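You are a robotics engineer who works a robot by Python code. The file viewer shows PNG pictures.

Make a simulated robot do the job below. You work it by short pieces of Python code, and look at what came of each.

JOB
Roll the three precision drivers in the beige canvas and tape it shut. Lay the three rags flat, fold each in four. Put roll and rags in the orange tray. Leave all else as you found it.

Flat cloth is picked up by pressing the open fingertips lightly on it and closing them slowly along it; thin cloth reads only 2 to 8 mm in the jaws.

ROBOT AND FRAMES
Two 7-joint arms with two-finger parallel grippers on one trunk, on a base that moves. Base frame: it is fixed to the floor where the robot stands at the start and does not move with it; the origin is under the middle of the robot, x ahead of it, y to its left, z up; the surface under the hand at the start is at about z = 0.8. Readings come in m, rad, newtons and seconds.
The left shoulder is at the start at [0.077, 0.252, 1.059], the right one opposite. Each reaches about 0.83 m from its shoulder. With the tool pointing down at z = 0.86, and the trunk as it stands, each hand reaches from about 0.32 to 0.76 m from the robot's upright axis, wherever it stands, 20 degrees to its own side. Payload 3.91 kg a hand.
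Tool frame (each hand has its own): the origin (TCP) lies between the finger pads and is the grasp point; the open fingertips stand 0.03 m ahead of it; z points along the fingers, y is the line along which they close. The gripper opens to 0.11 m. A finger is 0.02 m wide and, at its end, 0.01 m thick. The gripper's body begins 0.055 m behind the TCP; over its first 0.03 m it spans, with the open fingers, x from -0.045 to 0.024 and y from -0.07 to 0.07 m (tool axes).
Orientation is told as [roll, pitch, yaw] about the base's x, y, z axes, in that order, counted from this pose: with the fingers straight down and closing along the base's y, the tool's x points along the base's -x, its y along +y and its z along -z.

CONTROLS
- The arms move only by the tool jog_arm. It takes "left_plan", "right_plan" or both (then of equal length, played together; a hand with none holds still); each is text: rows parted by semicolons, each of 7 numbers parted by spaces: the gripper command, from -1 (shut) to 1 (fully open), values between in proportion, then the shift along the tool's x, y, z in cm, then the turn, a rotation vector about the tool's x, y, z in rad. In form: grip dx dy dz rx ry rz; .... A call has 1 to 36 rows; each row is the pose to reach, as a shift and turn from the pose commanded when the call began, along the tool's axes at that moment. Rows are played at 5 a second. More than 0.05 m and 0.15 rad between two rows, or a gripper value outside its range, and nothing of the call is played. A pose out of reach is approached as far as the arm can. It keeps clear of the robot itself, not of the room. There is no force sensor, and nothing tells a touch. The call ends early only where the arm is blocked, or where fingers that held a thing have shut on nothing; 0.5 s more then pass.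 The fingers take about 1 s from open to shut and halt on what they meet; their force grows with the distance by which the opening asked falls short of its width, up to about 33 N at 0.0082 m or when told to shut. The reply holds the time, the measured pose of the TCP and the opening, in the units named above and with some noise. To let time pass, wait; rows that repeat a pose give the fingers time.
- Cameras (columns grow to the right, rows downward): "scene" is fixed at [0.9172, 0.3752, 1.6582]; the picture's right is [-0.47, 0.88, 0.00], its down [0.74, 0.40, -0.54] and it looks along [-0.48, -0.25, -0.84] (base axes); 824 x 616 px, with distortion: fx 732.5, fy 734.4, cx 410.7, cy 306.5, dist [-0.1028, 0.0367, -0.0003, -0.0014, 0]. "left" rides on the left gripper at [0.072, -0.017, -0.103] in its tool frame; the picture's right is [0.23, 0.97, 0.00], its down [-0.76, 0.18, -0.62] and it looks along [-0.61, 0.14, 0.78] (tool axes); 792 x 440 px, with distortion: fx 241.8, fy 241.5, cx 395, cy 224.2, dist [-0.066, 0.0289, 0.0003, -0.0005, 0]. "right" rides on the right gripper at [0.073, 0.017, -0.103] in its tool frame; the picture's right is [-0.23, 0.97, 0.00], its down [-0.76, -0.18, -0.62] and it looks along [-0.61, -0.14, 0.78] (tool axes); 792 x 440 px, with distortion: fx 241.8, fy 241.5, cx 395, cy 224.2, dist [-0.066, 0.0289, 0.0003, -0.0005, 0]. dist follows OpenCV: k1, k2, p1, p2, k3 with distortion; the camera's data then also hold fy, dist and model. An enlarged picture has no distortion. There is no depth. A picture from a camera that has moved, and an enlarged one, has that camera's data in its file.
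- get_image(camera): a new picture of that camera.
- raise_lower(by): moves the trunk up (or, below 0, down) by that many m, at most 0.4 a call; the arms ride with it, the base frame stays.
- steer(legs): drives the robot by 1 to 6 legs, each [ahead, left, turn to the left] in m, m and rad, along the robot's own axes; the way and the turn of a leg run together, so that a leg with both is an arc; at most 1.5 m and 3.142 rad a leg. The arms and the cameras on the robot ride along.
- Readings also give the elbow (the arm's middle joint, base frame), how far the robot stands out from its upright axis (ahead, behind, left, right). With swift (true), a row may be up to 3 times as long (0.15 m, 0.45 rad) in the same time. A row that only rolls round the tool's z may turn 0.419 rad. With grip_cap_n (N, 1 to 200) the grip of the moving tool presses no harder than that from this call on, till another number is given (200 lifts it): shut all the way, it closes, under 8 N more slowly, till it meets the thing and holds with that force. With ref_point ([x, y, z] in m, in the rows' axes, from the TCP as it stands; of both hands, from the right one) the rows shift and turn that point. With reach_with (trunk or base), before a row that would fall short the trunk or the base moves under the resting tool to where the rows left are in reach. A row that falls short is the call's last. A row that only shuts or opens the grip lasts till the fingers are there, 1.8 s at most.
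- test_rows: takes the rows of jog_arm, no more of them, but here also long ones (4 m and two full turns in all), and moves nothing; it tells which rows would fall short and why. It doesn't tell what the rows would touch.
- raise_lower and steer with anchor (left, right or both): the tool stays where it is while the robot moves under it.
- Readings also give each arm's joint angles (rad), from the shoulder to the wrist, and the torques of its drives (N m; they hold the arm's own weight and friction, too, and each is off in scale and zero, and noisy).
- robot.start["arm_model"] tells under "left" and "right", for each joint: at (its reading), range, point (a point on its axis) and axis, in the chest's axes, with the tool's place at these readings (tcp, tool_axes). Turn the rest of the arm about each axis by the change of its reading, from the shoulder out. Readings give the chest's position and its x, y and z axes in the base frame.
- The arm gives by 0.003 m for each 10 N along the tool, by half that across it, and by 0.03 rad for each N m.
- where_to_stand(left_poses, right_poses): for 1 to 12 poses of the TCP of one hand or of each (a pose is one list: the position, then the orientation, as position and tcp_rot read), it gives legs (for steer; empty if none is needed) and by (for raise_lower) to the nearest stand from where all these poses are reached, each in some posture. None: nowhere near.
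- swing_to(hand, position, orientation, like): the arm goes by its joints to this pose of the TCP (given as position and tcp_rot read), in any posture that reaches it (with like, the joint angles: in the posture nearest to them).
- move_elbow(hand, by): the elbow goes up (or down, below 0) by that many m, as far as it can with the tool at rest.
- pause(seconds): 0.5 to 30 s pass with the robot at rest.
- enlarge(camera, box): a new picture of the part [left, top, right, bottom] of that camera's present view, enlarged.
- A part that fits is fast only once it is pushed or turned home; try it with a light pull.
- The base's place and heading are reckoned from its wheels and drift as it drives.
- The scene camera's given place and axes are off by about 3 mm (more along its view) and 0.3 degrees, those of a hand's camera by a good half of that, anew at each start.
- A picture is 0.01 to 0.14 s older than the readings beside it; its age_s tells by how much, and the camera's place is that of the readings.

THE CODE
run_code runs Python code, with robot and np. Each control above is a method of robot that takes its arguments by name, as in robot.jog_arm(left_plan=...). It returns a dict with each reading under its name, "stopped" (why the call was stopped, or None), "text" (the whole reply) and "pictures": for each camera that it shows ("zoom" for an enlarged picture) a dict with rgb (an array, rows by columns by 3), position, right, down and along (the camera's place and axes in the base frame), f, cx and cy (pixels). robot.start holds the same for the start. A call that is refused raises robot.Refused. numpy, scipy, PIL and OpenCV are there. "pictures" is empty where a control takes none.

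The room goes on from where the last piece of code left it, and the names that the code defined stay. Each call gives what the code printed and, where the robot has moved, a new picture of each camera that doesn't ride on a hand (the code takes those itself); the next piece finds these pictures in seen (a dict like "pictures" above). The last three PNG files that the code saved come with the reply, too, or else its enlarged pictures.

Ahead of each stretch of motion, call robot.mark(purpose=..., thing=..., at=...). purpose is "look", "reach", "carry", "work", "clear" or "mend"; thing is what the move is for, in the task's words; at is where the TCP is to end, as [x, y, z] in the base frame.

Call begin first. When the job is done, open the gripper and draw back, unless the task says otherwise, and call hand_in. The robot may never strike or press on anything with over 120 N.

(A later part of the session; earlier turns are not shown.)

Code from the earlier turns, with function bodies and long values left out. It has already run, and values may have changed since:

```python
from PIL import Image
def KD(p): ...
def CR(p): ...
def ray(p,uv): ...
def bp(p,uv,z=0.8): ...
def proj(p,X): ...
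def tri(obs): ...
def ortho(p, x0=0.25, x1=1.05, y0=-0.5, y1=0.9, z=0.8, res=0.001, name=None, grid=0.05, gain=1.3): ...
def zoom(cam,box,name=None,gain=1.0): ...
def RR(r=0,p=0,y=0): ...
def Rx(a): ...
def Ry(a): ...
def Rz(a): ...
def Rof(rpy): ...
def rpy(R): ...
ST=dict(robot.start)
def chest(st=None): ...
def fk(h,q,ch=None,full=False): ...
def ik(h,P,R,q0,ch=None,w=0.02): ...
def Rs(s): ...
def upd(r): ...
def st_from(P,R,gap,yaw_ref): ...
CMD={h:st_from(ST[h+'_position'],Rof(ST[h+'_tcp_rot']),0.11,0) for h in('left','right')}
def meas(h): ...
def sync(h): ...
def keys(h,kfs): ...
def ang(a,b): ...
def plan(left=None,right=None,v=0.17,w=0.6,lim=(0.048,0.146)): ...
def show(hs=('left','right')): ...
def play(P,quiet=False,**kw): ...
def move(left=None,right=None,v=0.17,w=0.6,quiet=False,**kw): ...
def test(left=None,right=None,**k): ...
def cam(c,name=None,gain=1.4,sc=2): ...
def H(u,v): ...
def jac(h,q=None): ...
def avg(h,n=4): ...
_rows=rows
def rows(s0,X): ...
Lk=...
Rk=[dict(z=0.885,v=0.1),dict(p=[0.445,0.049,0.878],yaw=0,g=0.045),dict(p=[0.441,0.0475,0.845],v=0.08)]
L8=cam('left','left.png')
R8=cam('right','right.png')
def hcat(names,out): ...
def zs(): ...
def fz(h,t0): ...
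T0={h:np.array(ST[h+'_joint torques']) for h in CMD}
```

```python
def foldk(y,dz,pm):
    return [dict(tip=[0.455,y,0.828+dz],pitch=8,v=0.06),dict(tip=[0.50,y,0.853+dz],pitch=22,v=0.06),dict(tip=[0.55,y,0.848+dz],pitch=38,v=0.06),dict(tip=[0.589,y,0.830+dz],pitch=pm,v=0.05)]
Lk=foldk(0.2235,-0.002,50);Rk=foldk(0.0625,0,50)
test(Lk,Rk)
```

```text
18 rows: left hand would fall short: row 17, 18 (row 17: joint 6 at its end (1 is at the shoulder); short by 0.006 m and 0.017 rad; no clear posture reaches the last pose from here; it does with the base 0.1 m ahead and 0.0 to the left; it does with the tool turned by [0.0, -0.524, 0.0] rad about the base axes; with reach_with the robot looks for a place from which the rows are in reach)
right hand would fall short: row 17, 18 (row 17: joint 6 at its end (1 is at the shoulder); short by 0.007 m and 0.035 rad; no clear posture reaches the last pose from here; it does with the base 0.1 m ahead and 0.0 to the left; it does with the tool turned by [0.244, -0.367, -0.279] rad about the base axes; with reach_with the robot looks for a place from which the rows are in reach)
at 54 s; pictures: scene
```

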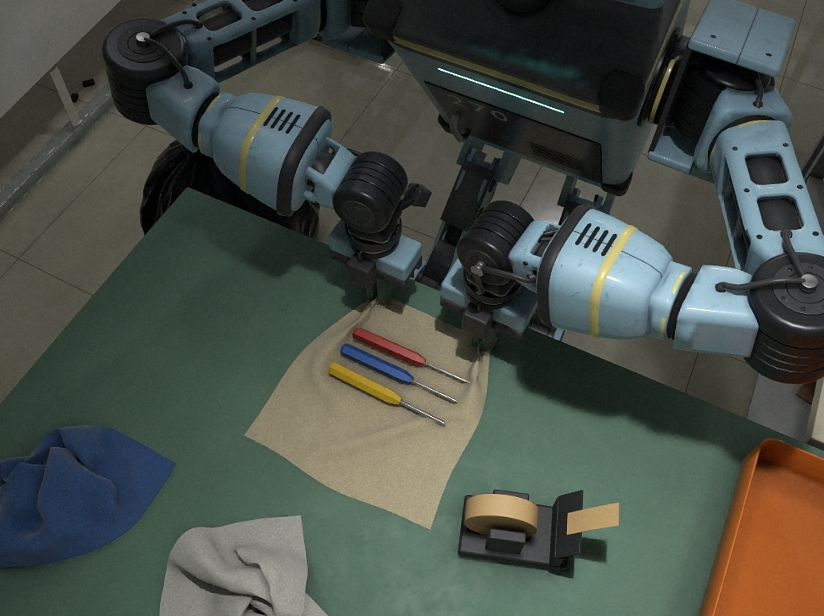

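```python
Lk=foldk(0.2235,-0.002,48);Rk=foldk(0.0625,0,48)
for k,r_ in zip(Lk,(0,-3,-7,-10)): k['roll']=r_
for k,r_ in zip(Rk,(0,3,7,10)): k['roll']=r_
test(Lk,Rk)
robot.mark(purpose='work',thing='beige canvas, folded over the drivers',at=[0.611,0.0625,0.85])
move(Lk,Rk)
cam('left','left.png',1.6);cam('right','right.png',1.6);zs()
```

```text
18 rows: every row is in reach
rows 18 t 58.2
left meas [ 0.6115  0.2289  0.8479 -9.7976 48.0139 -0.      0.0022] 
   err mm [0.5 0.2 0.1] deg [ 0.2  0.  -0. ] q [2.072, 0.059, -1.833, 0.555, 2.339, -2.014, 0.637] tau [15.59, -0.42, 4.84, -1.39, 0.48, -0.47, 0.06]
right meas [ 0.6124  0.0581  0.8501  9.9122 48.1285  0.      0.0065] 
   err mm [1.4 0.8 0.3] deg [-0.1  0.1  0. ] q [2.08, -0.016, -1.909, 0.469, -0.724, 2.018, -2.52] tau [22.04, -0.68, 4.11, -2.79, 0.54, 0.65, -0.12]
at 58 s; pictures: scene, left.png, right.png, zs.png
```

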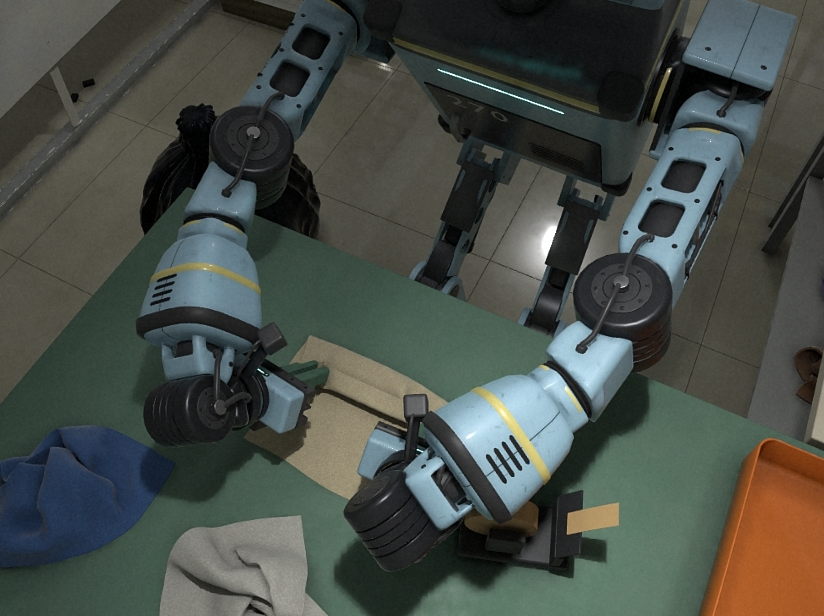

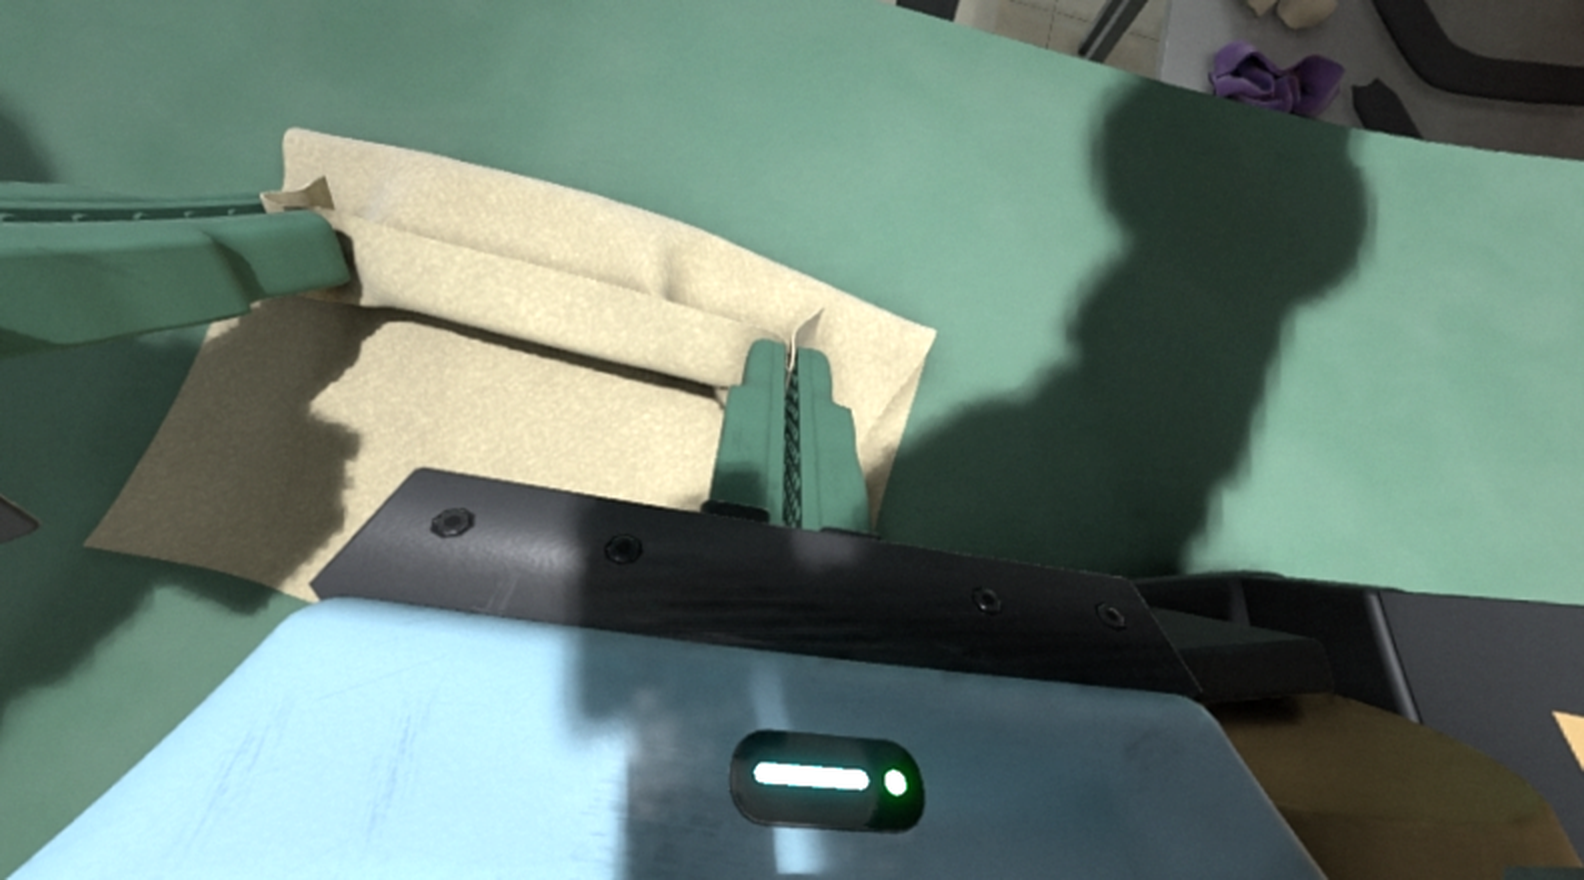

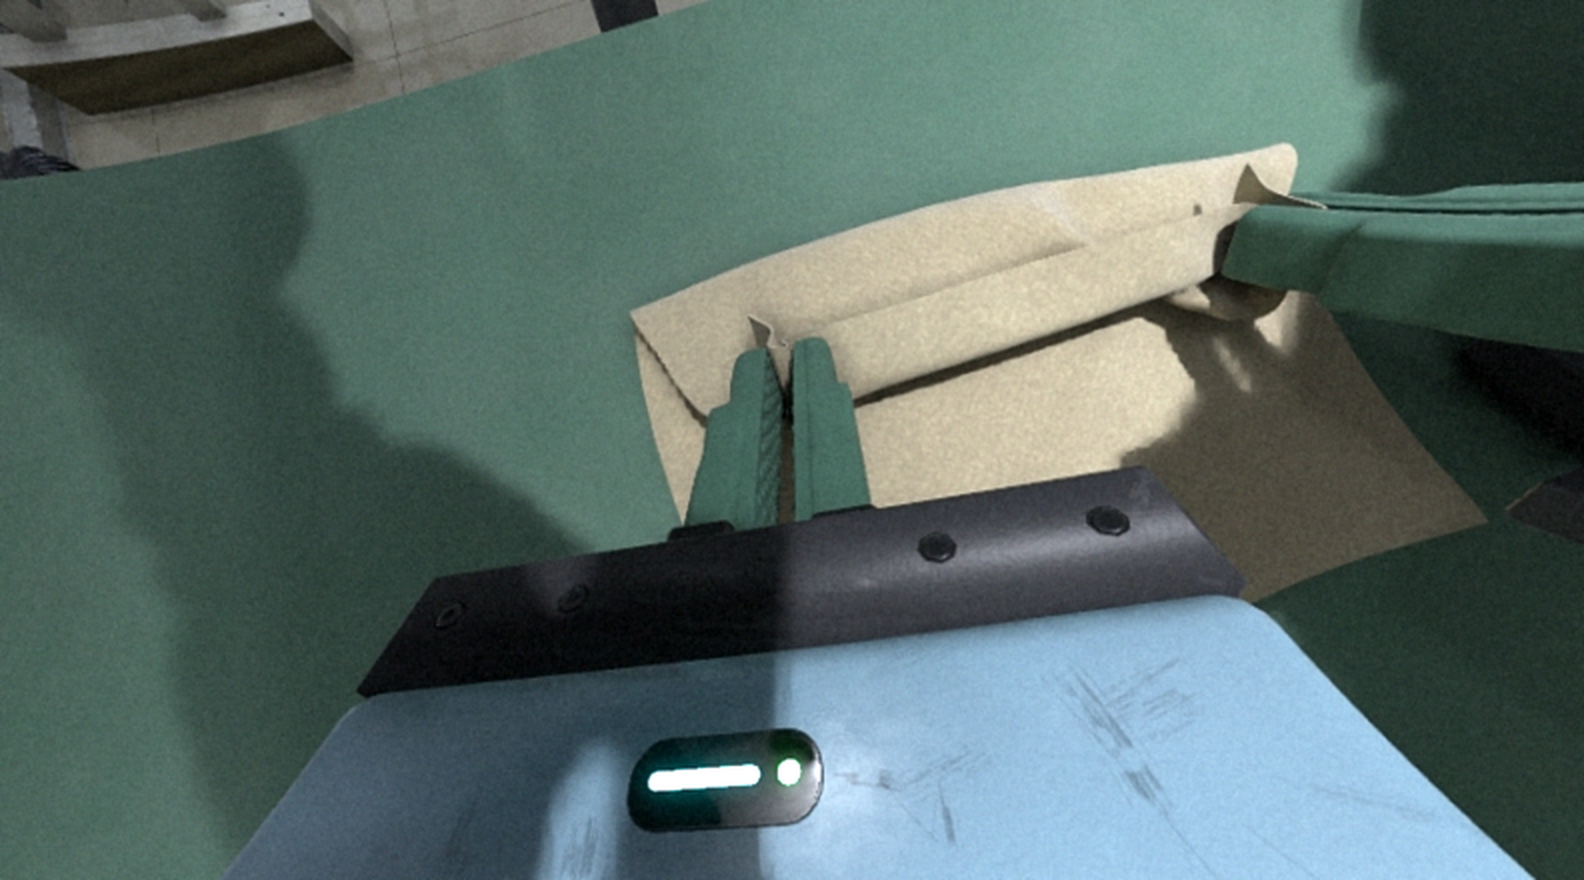

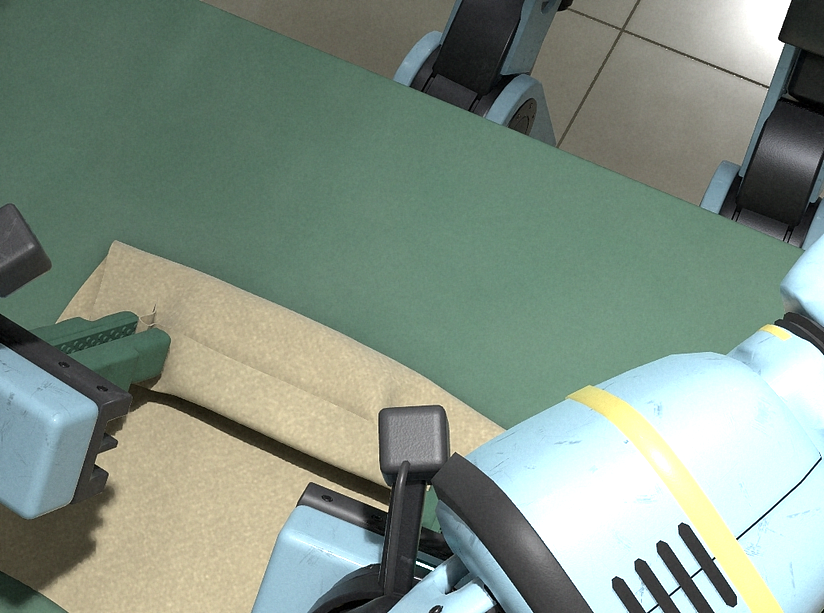

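```python
Ls=cam('left');Rs_=cam('right');Ss=zs()
print('rear corner R',tri([(Ls,H(287,129)),(Rs_,H(631,313))]),bp(Ss,(113,241),0.805))
print('rear corner L',tri([(Ls,H(936,331)),(Rs_,H(1293,146))]))
print('collar bump',tri([(Ls,H(668,296)),(Rs_,H(1083,240))]))
print('far corner R',bp(Ls,H(86,546),0.799),'L',bp(Rs_,H(1485,522),0.80))
ortho(Ls,0.48,0.72,-0.01,0.30,z=0.815,res=0.0004,name='o1.png',grid=0.02,gain=1.2);ortho(Rs_,0.48,0.72,-0.01,0.30,z=0.815,res=0.0004,name='o2.png',grid=0.02,gain=1.2);hcat(['o1.png','o2.png'],'o3.png')
zoom('left',(130,50,480,220),'z1.png',1.3);zoom('right',(300,50,680,230),'z2.png',1.3)
```

```text
rear corner R (array([0.5443, 0.0127, 0.8077]), [0.0021, 0.0021]) [0.5391 0.0176 0.805 ]
rear corner L (array([0.5534, 0.27  , 0.8105]), [0.0003, 0.0003])
collar bump (array([0.5715, 0.1758, 0.8183]), [0.0019, 0.0019])
far corner R [0.7055 0.0196 0.799 ] L [0.6985 0.2716 0.8   ]
at 58 s; pictures: o3.png, z1.png, z2.png
```

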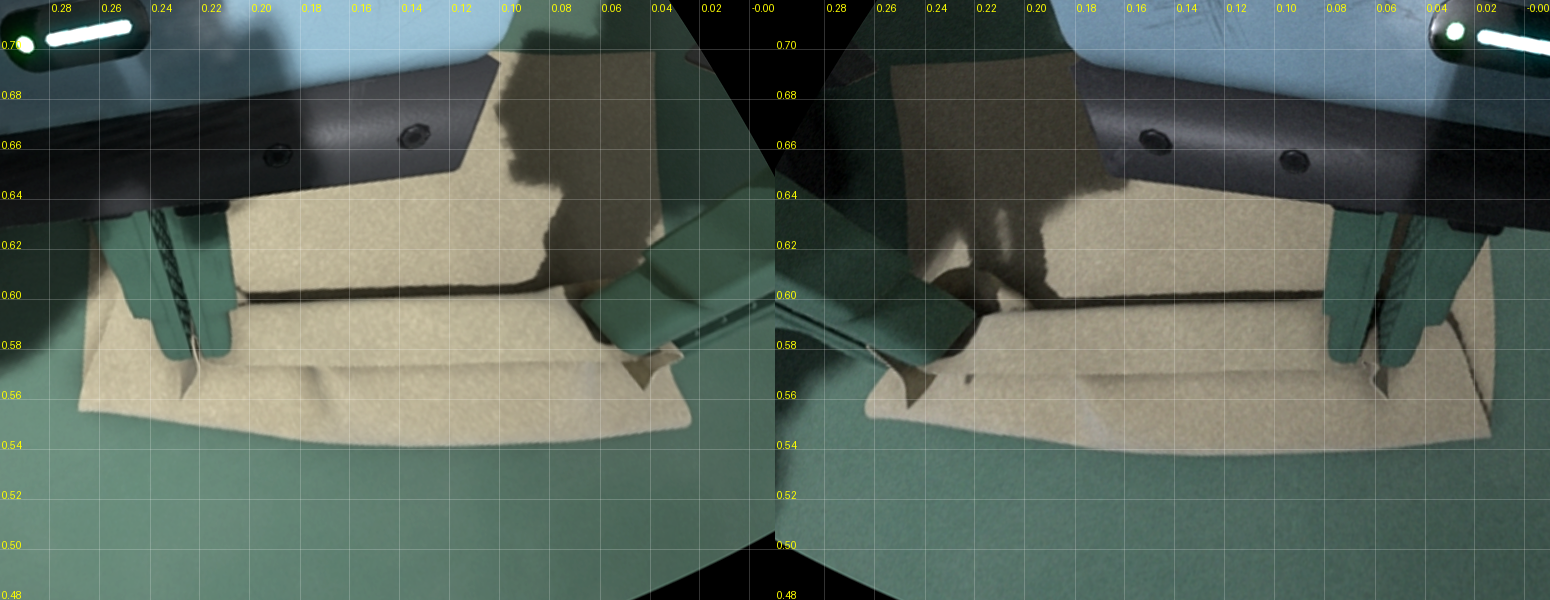

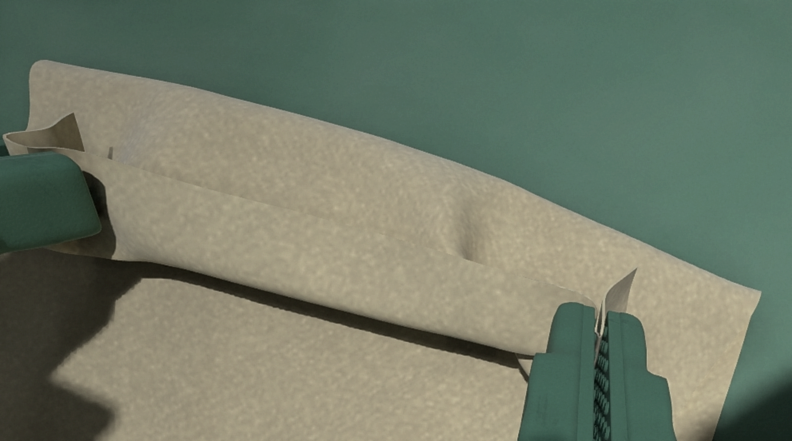

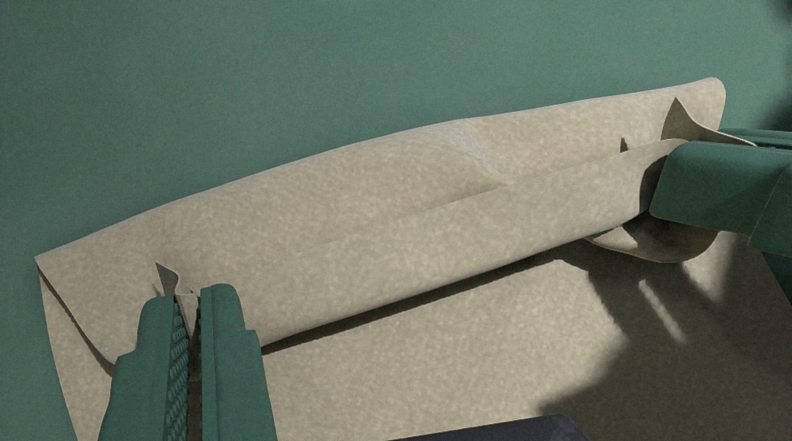

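```python
robot.mark(purpose='clear',thing='beige canvas',at=[0.63,0.05,0.87])
Lk=[dict(tip=[0.594,0.2255,0.830],g=0.02,pitch=46,t=0.4),dict(tip=[0.612,0.232,0.834],g=0.04,pitch=36,t=0.8),dict(tip=[0.618,0.235,0.865],pitch=20,roll=-6,t=0.8)]
Rk=[dict(tip=[0.594,0.0605,0.832],g=0.02,pitch=46,t=0.4),dict(tip=[0.612,0.054,0.836],g=0.04,pitch=36,t=0.8),dict(tip=[0.618,0.05,0.867],pitch=20,roll=6,t=0.8)]
test(Lk,Rk)
move(Lk,Rk)
cam('left','left.png',1.4);cam('right','right.png',1.4);zs()
```

```text
10 rows: every row is in reach
rows 10 t 60.7
left meas [ 0.6283  0.2381  0.8927 -6.0349 19.6066 -0.1086  0.0384] 
   err mm [ 0.1 -0.  -0.3] deg [-0.  -0.4 -0.1] q [2.307, 0.307, -1.843, 1.154, 2.128, -1.6, 0.806] tau [14.41, -0.15, 8.9, -1.99, 0.35, -0.18, 0.03]
right meas [ 0.629   0.048   0.8942  5.9409 20.0997 -0.1082  0.0408] 
   err mm [ 0.8  1.1 -0.8] deg [-0.1  0.1 -0.1] q [2.34, 0.244, -1.915, 1.11, -0.937, 1.573, -2.342] tau [21.04, 0.62, 7.08, -2.72, 0.59, 0.3, -0.06]
at 61 s; pictures: scene, left.png, right.png, zs.png
```

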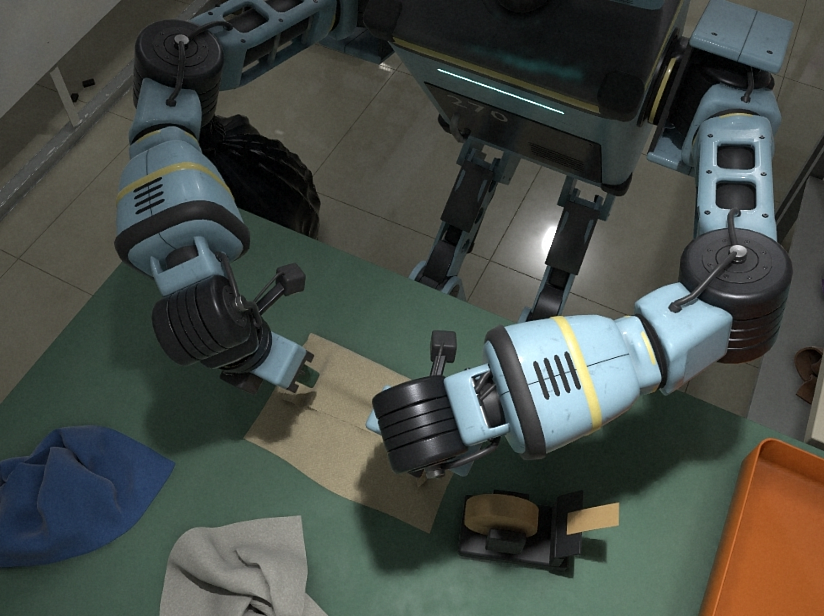

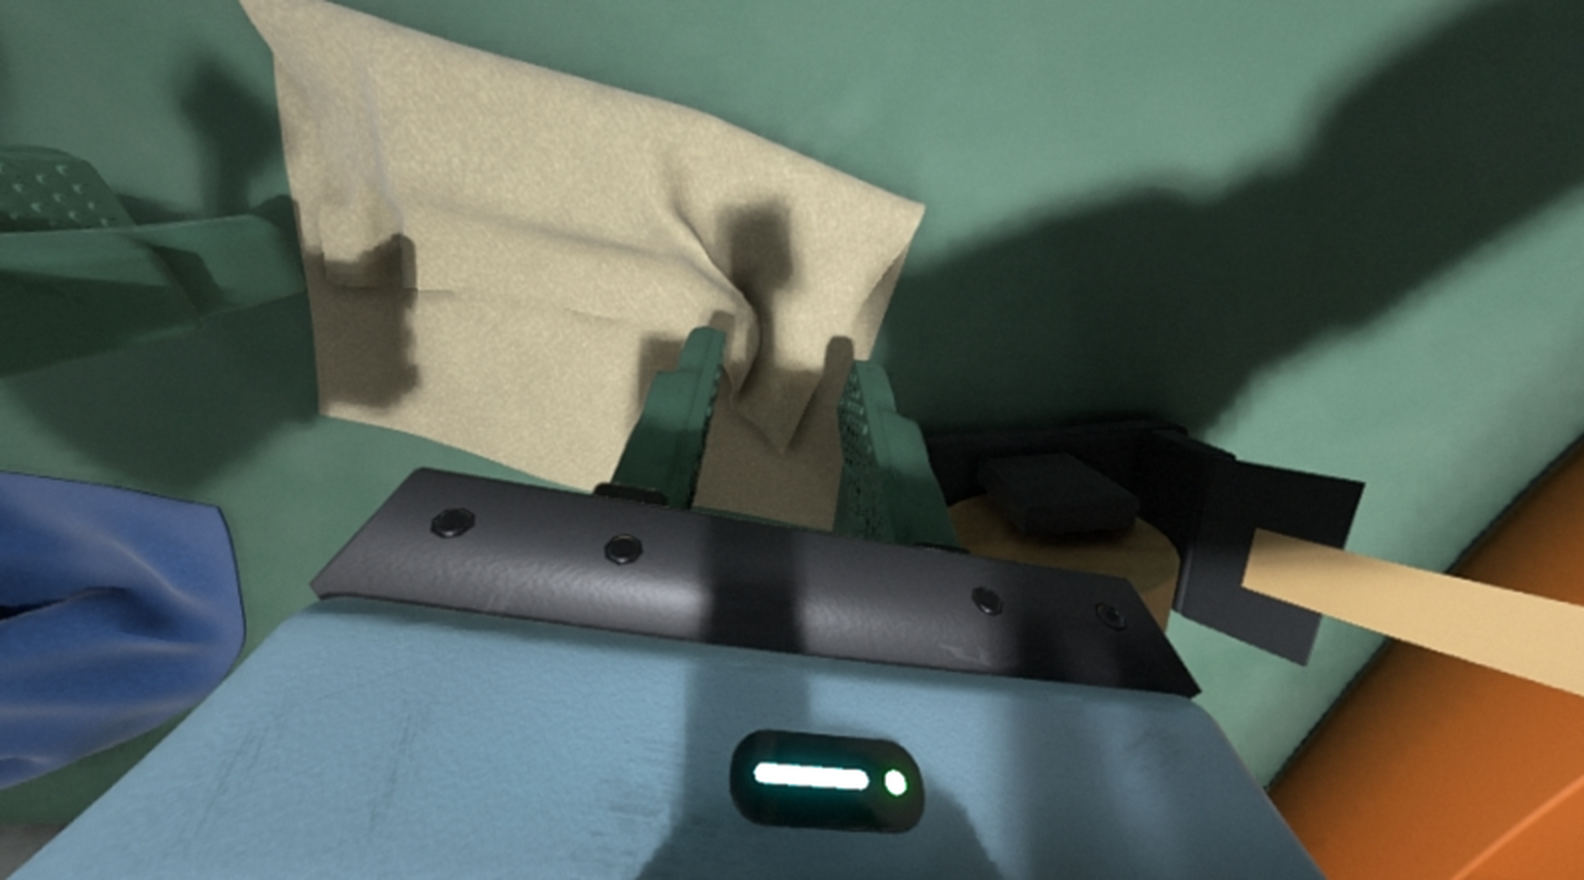

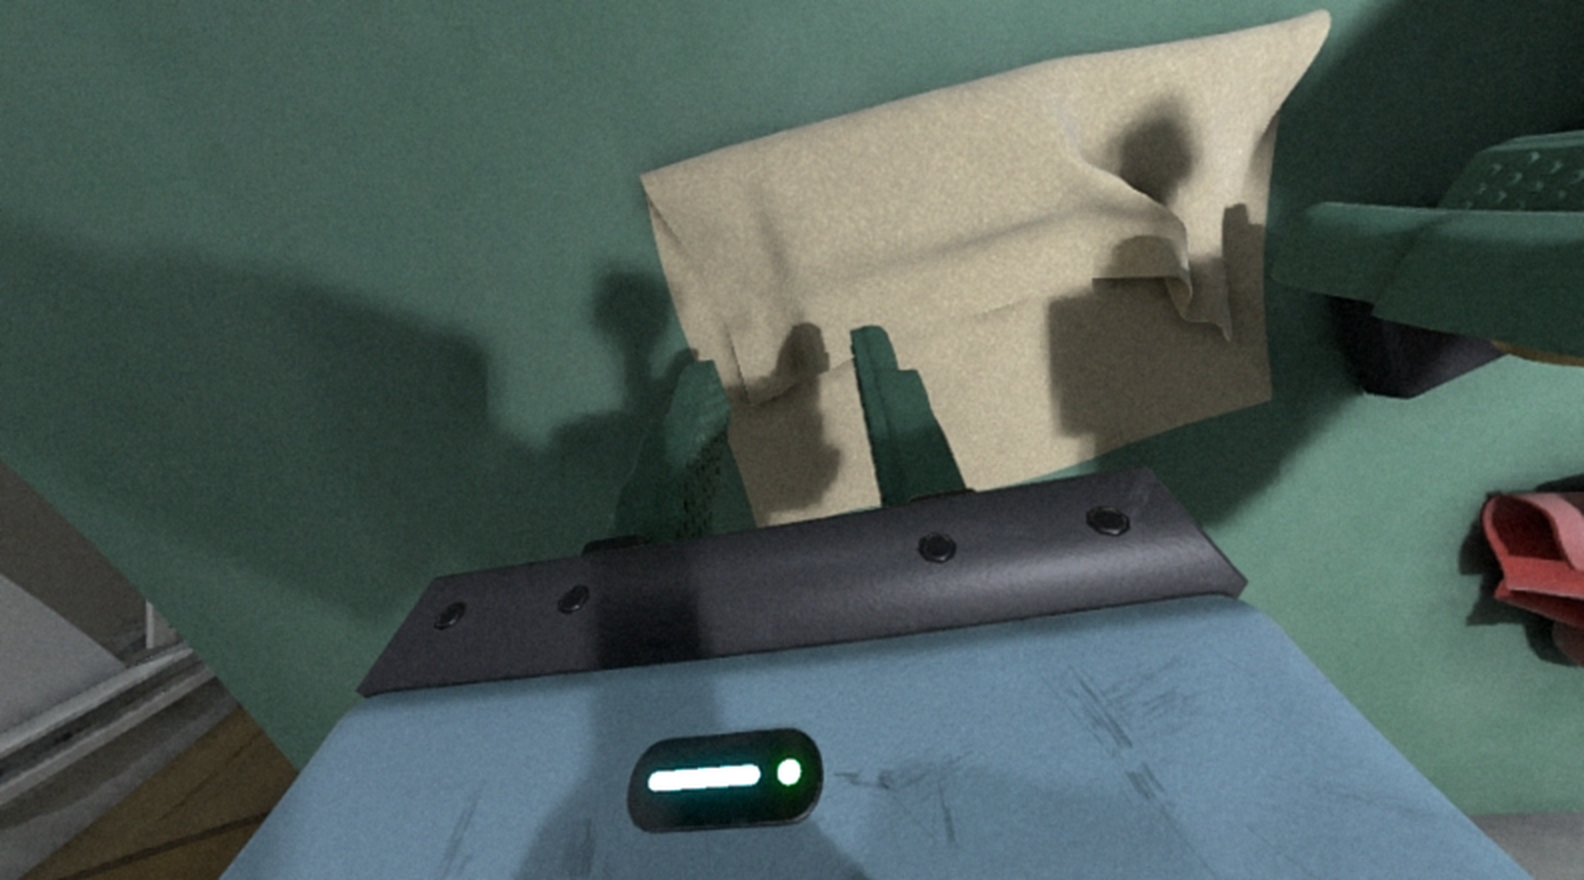

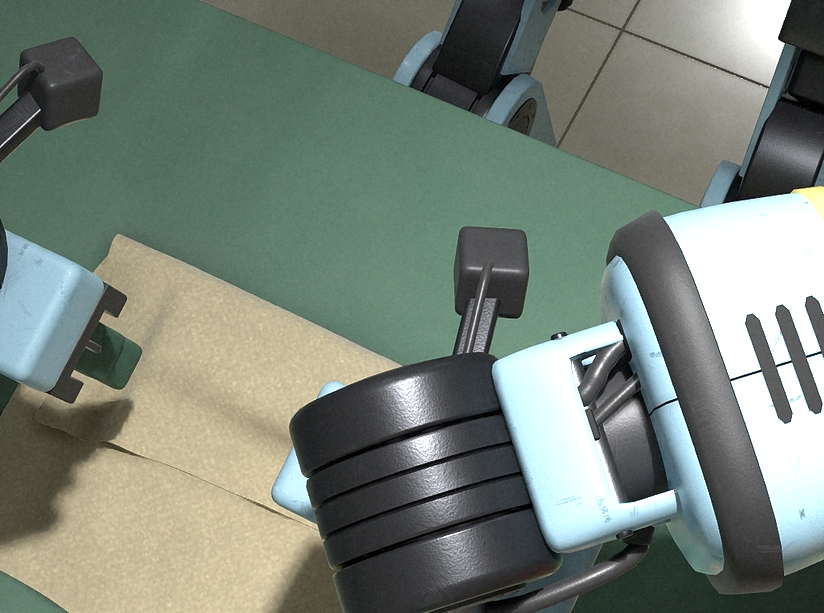

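```python
Ls=cam('left');Rs_=cam('right')
ortho(Ls,0.50,0.74,-0.01,0.30,z=0.81,res=0.0004,name='o1.png',grid=0.02,gain=1.2);ortho(Rs_,0.50,0.74,-0.01,0.30,z=0.81,res=0.0004,name='o2.png',grid=0.02,gain=1.2);hcat(['o1.png','o2.png'],'o3.png')
Lk=[dict(tip=[0.55,0.27,0.89],pitch=-10,roll=-5,yaw=-45,g=0.055),dict(tip=[0.475,0.24,0.875],pitch=-38,roll=0,yaw=-90,g=0.06)]
Rk=[dict(tip=[0.59,0.07,0.868],pitch=8,roll=3,yaw=-45,g=0.06),dict(tip=[0.567,0.10,0.845],pitch=0,roll=0,yaw=-90,g=0.074)]
test(Lk,Rk)
robot.mark(purpose='reach',thing='canvas bundle with the three drivers',at=[0.567,0.10,0.832])
move(Lk,Rk)
Ls=cam('left','left.png',1.4);Rs_=cam('right','right.png',1.4)
ortho(Rs_,0.50,0.74,-0.01,0.25,z=0.81,res=0.0004,name='o2.png',grid=0.02,gain=1.2);hcat(['o3.png','o2.png'],'o4.png')
```

```text
17 rows: left hand would fall short: row 16, 17 (row 16: joint 4 at its end (1 is at the shoulder); short by 0.004 m and 0.017 rad; the last pose is in reach with the trunk moved by 0.05 m; with reach_with the robot looks for a place from which the rows are in reach)
rows 17 t 64.6
left meas [  0.4636   0.243    0.9009  -0.4327 -36.2713 -86.7141   0.0595] 
   err mm [7.1 3.  2.3] deg [-0.4  1.7  3.3] q [2.552, 0.504, -1.969, 2.512, 1.044, -1.436, 0.567] tau [8.78, 0.17, 7.05, -1.45, -0.26, -0.24, 0.0]
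right meas [  0.5685   0.0996   0.8757   0.0539   0.1162 -88.2927   0.073 ] 
   err mm [ 1.5 -0.4  0.7] deg [0.1 0.1 1.7] q [2.583, 0.185, -2.133, 1.627, -1.105, 1.119, -0.394] tau [17.37, 1.81, 6.78, -3.66, 0.2, -0.05, -0.09]
at 65 s; pictures: scene, left.png, right.png, o2.png
```

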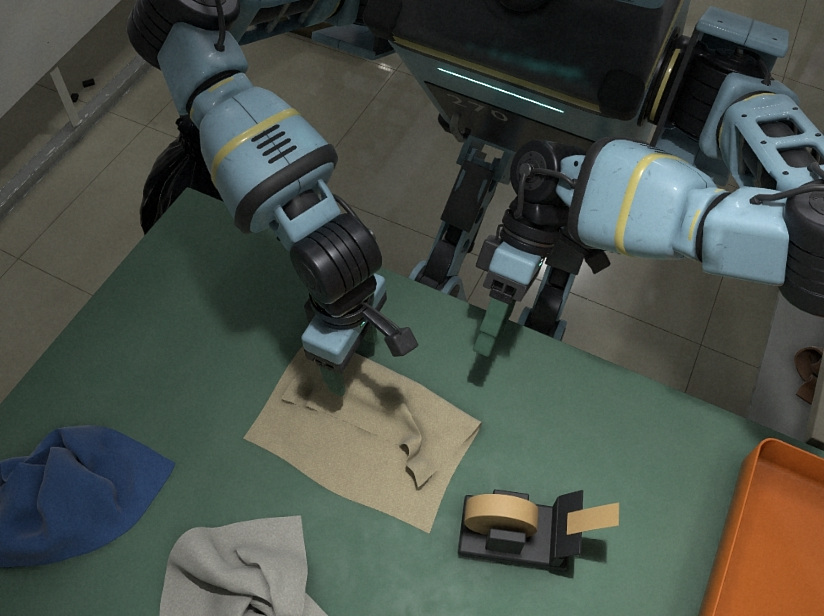

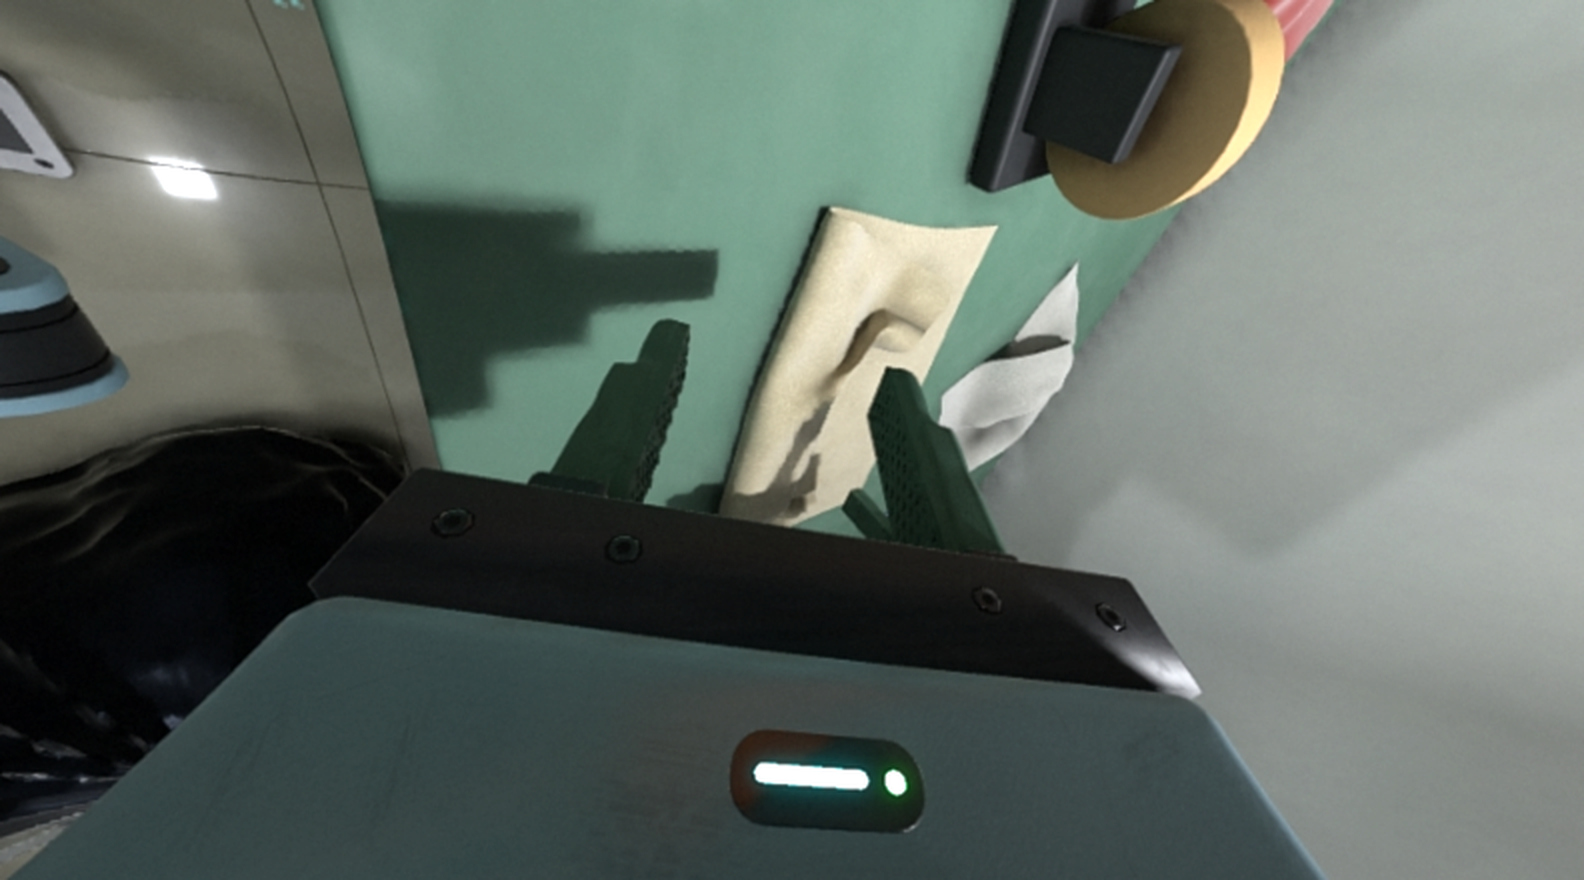

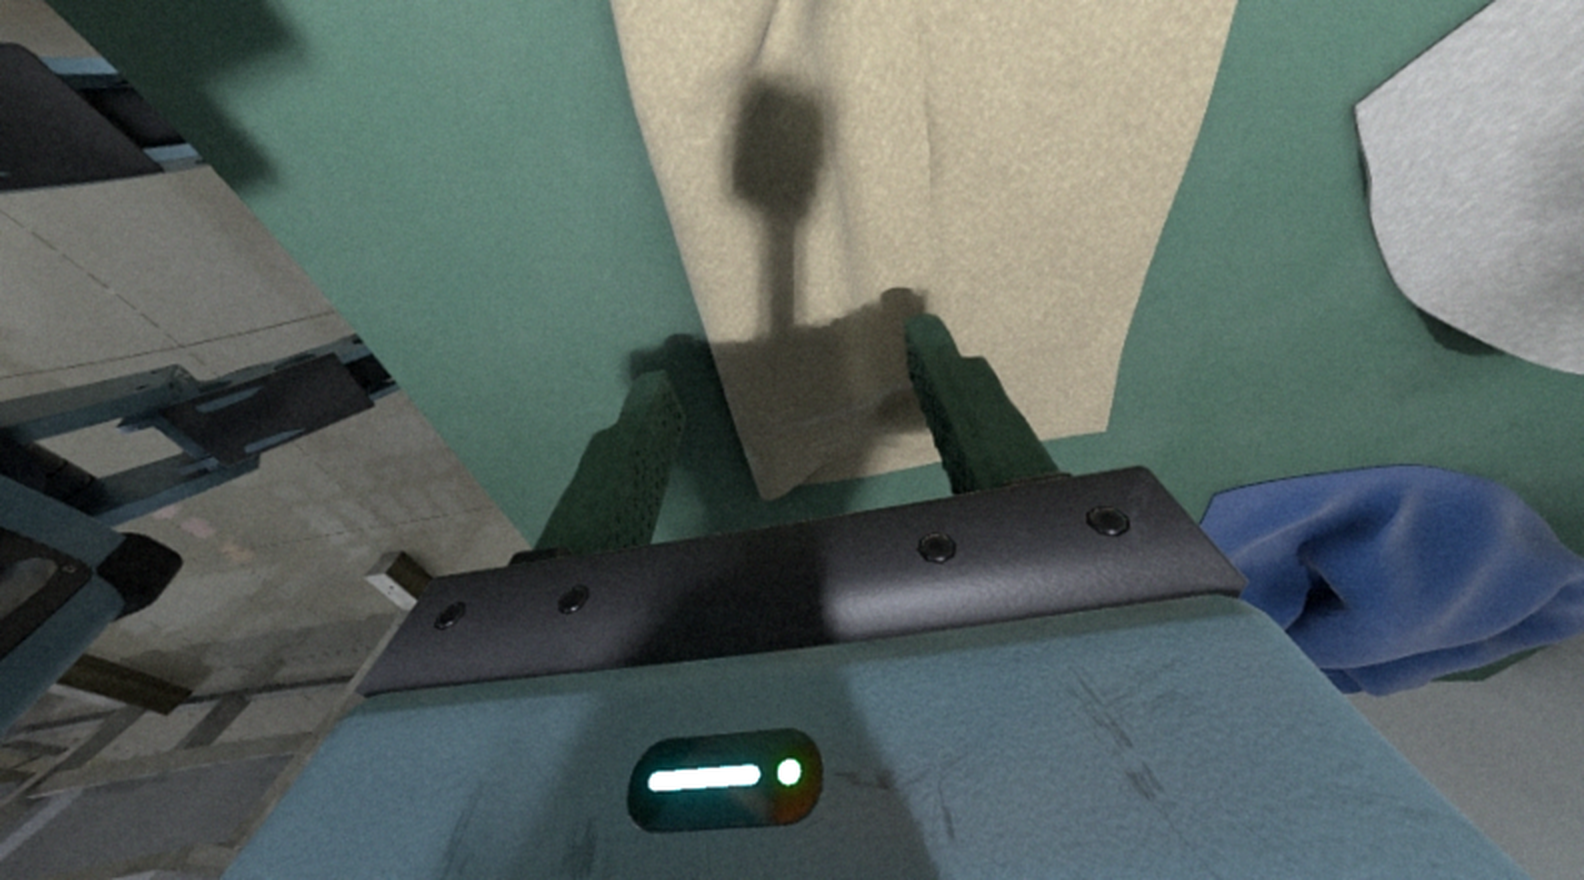

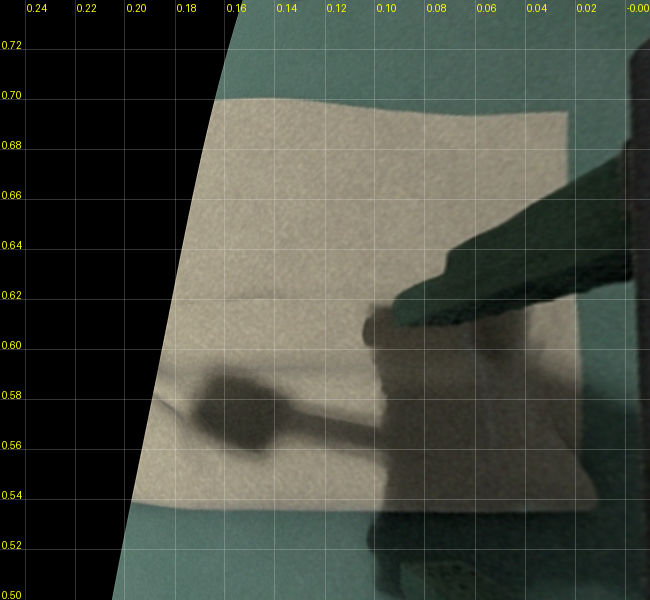

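```python
print(ST['text'][-400:])
sync('left');sync('right')
def chk(P):
    n=len(next(iter(P.values())))-1
    idx=np.unique(np.linspace(1,n,min(n,36)).round().astype(int))
    return robot.test_rows(**{h+'_plan':rows(X[0],X[idx]) for h,X in P.items()})['text']
def move(left=None,right=None,v=0.17,w=0.6,quiet=False,force=False,**kw):
    P=plan(left,right,v,w)
    if not force:
        t=chk(P)
        if 'short' in t: print(t);raise RuntimeError('out of reach, nothing moved')
    return play(P,quiet,**kw)
robot.mark(purpose='reach',thing='canvas bundle with the three drivers',at=[0.563,0.102,0.832])
move(right=[dict(p=[0.5625,0.101,0.8315],yaw=-90,roll=0,pitch=0,g=0.07,v=0.06)])
cam('right','right.png',1.6)
move(right=[dict(g=0.056,t=0.6),dict(g=0.028,dx=0.006,t=1.6)],grip_cap_n=12)
cam('right','right2.png',1.6);zs()
```

```text
taken
rows 4 t 65.9
right meas [  0.5626   0.101    0.8325   0.1143   0.1721 -89.8967   0.0698] 
   err mm [0.1 0.  1. ] deg [0.1 0.2 0.1] q [2.519, 0.162, -2.176, 1.639, -1.169, 1.044, -0.323] tau [17.83, 1.15, 6.64, -3.39, 0.11, 0.03, -0.1]
rows 11 t 69.6
right meas [  0.5683   0.1008   0.8328   0.1719  -0.     -90.0117   0.0365] 
   err mm [-0.2 -0.2  1.3] deg [ 0.2 -0.  -0. ] q [2.512, 0.161, -2.175, 1.62, -1.169, 1.049, -0.335] tau [16.28, 0.66, 6.18, -3.35, 0.27, 0.17, -0.14]
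at 70 s; pictures: scene, right.png, right2.png, zs.png
```

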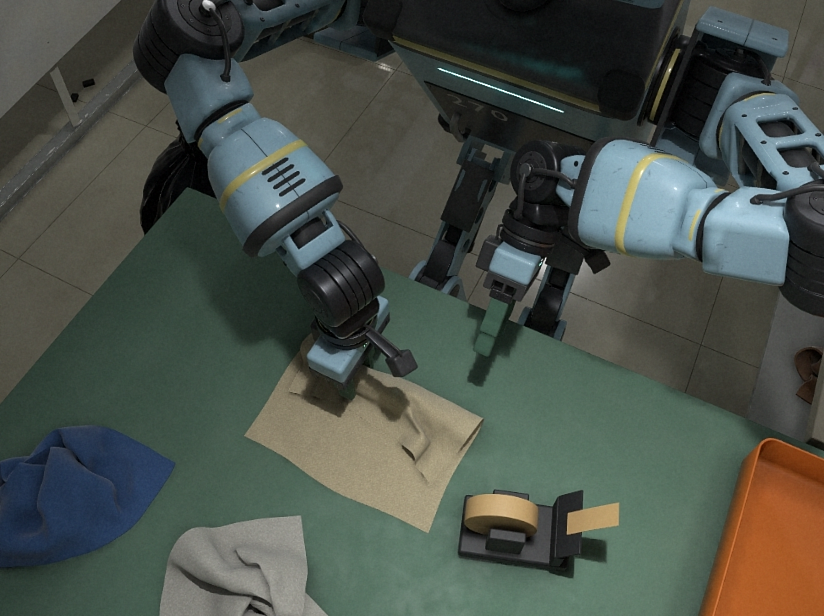

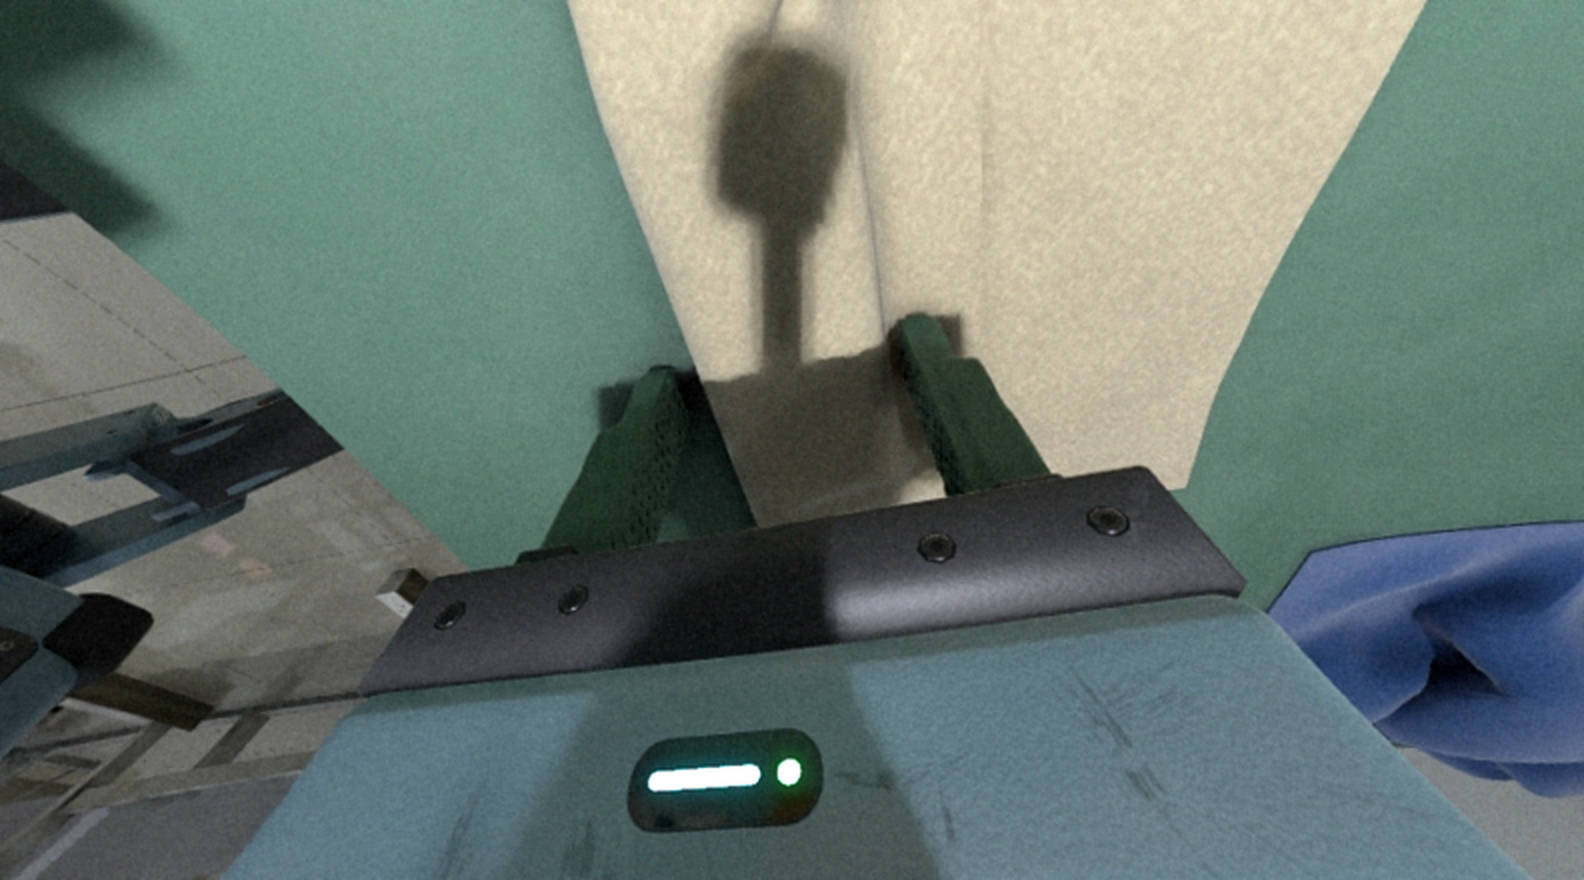

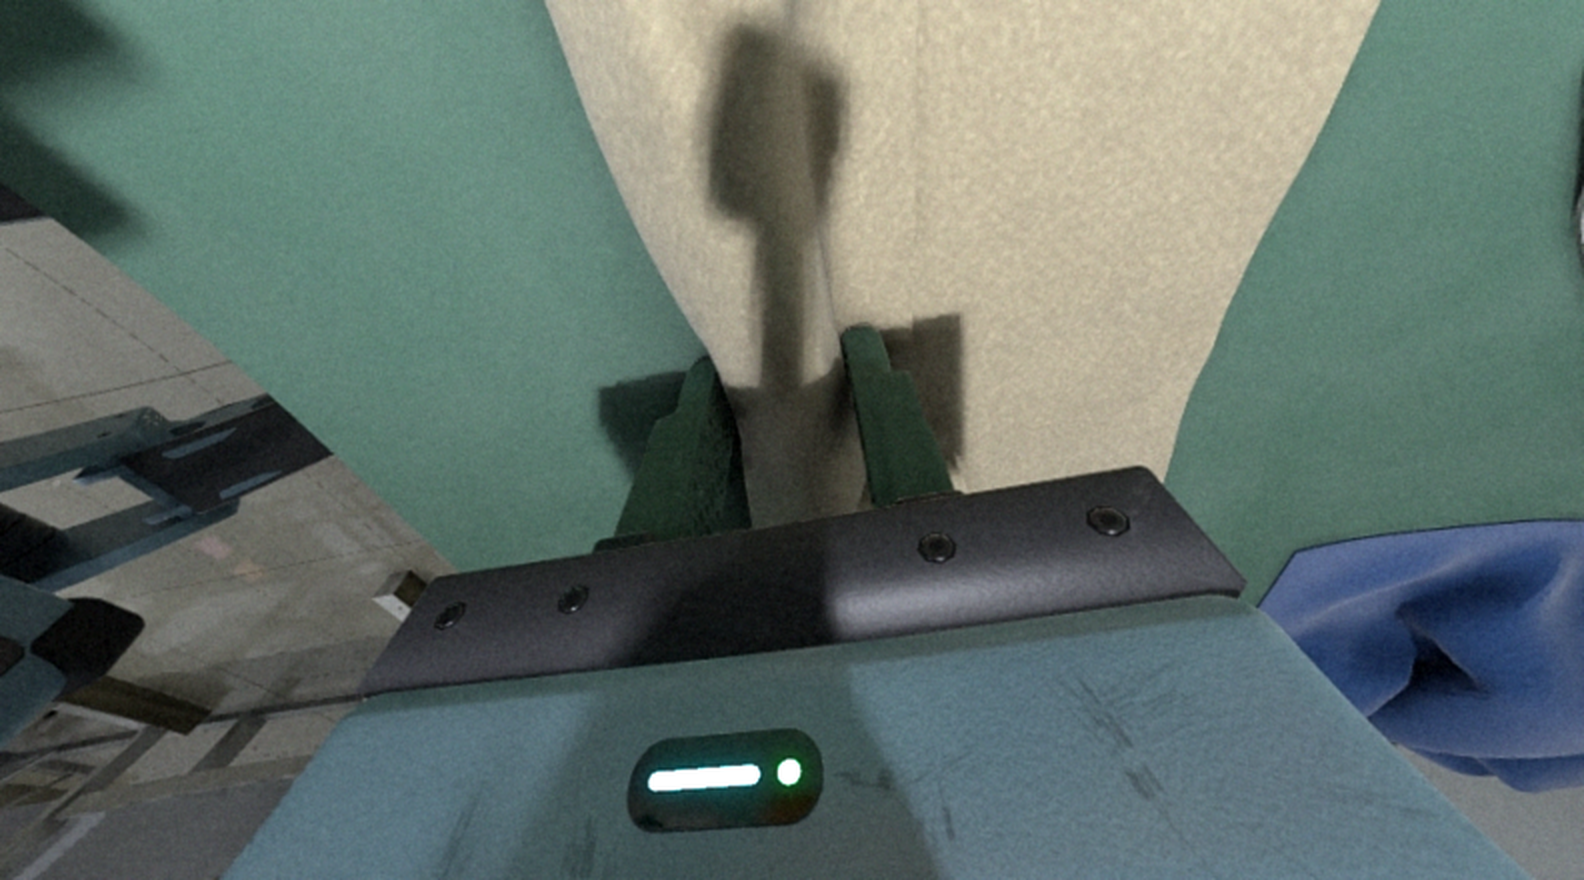

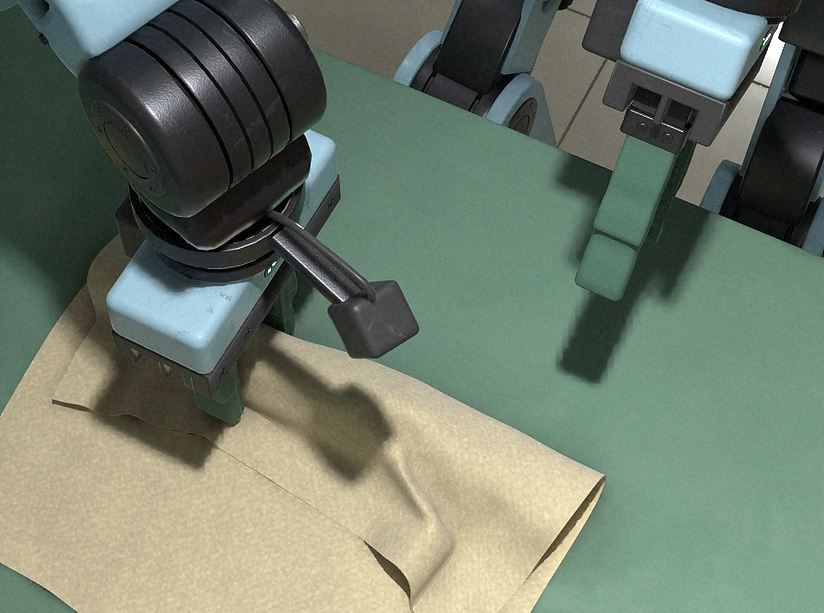

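```python
DZ={'left':-0.0018,'right':0.0}
def bpose(h,C,th,d=0.014,r=0.0,o=0.0,**k):
    t=np.radians(th);zt=np.array([-np.sin(t),0,-np.cos(t)]);u=np.array([np.cos(t),0,-np.sin(t)])
    p=np.array(C,float)+zt*(d-0.03-r)+u*o;p[2]+=DZ[h]
    return dict(p=p,pitch=th,roll=0,yaw=-90,**k)
def zc(th,d=0.014,w=0.037,z0=0.8030):
    t=np.radians(abs(th))
    return z0+max(0.0125,(w/2+0.010)*np.sin(t)+d*np.cos(t),0.07*np.sin(t)-(0.085-d)*np.cos(t)+0.003)
for th in(0,15,30,45,55,65): print(th,round(zc(th,0.0106),4),round(zc(th),4))
d0=0.0106
Rk=[bpose('right',[0.568-0.022*th/55,0.101,zc(th,d0)+0.0005],th,d0,t=t) for th,t in((10,0.6),(25,0.6),(40,0.6),(55,0.8))]
Lk=[dict(dx=0.003,t=0.6),dict(tip=[0.485,0.22,0.872],pitch=-45,yaw=-90,roll=0),dict(tip=[0.495,0.18,0.868],pitch=-55),bpose('left',[0.546,0.137,0.838],-65,r=0.06,g=0.052)]
test(Lk,Rk)
```

```text
0 0.8155 0.817
15 0.8206 0.8239
30 0.8264 0.8294
45 0.8306 0.8331
55 0.8324 0.8344
65 0.838 0.8394
13 rows: every row is in reach
at 70 s; pictures: scene
```

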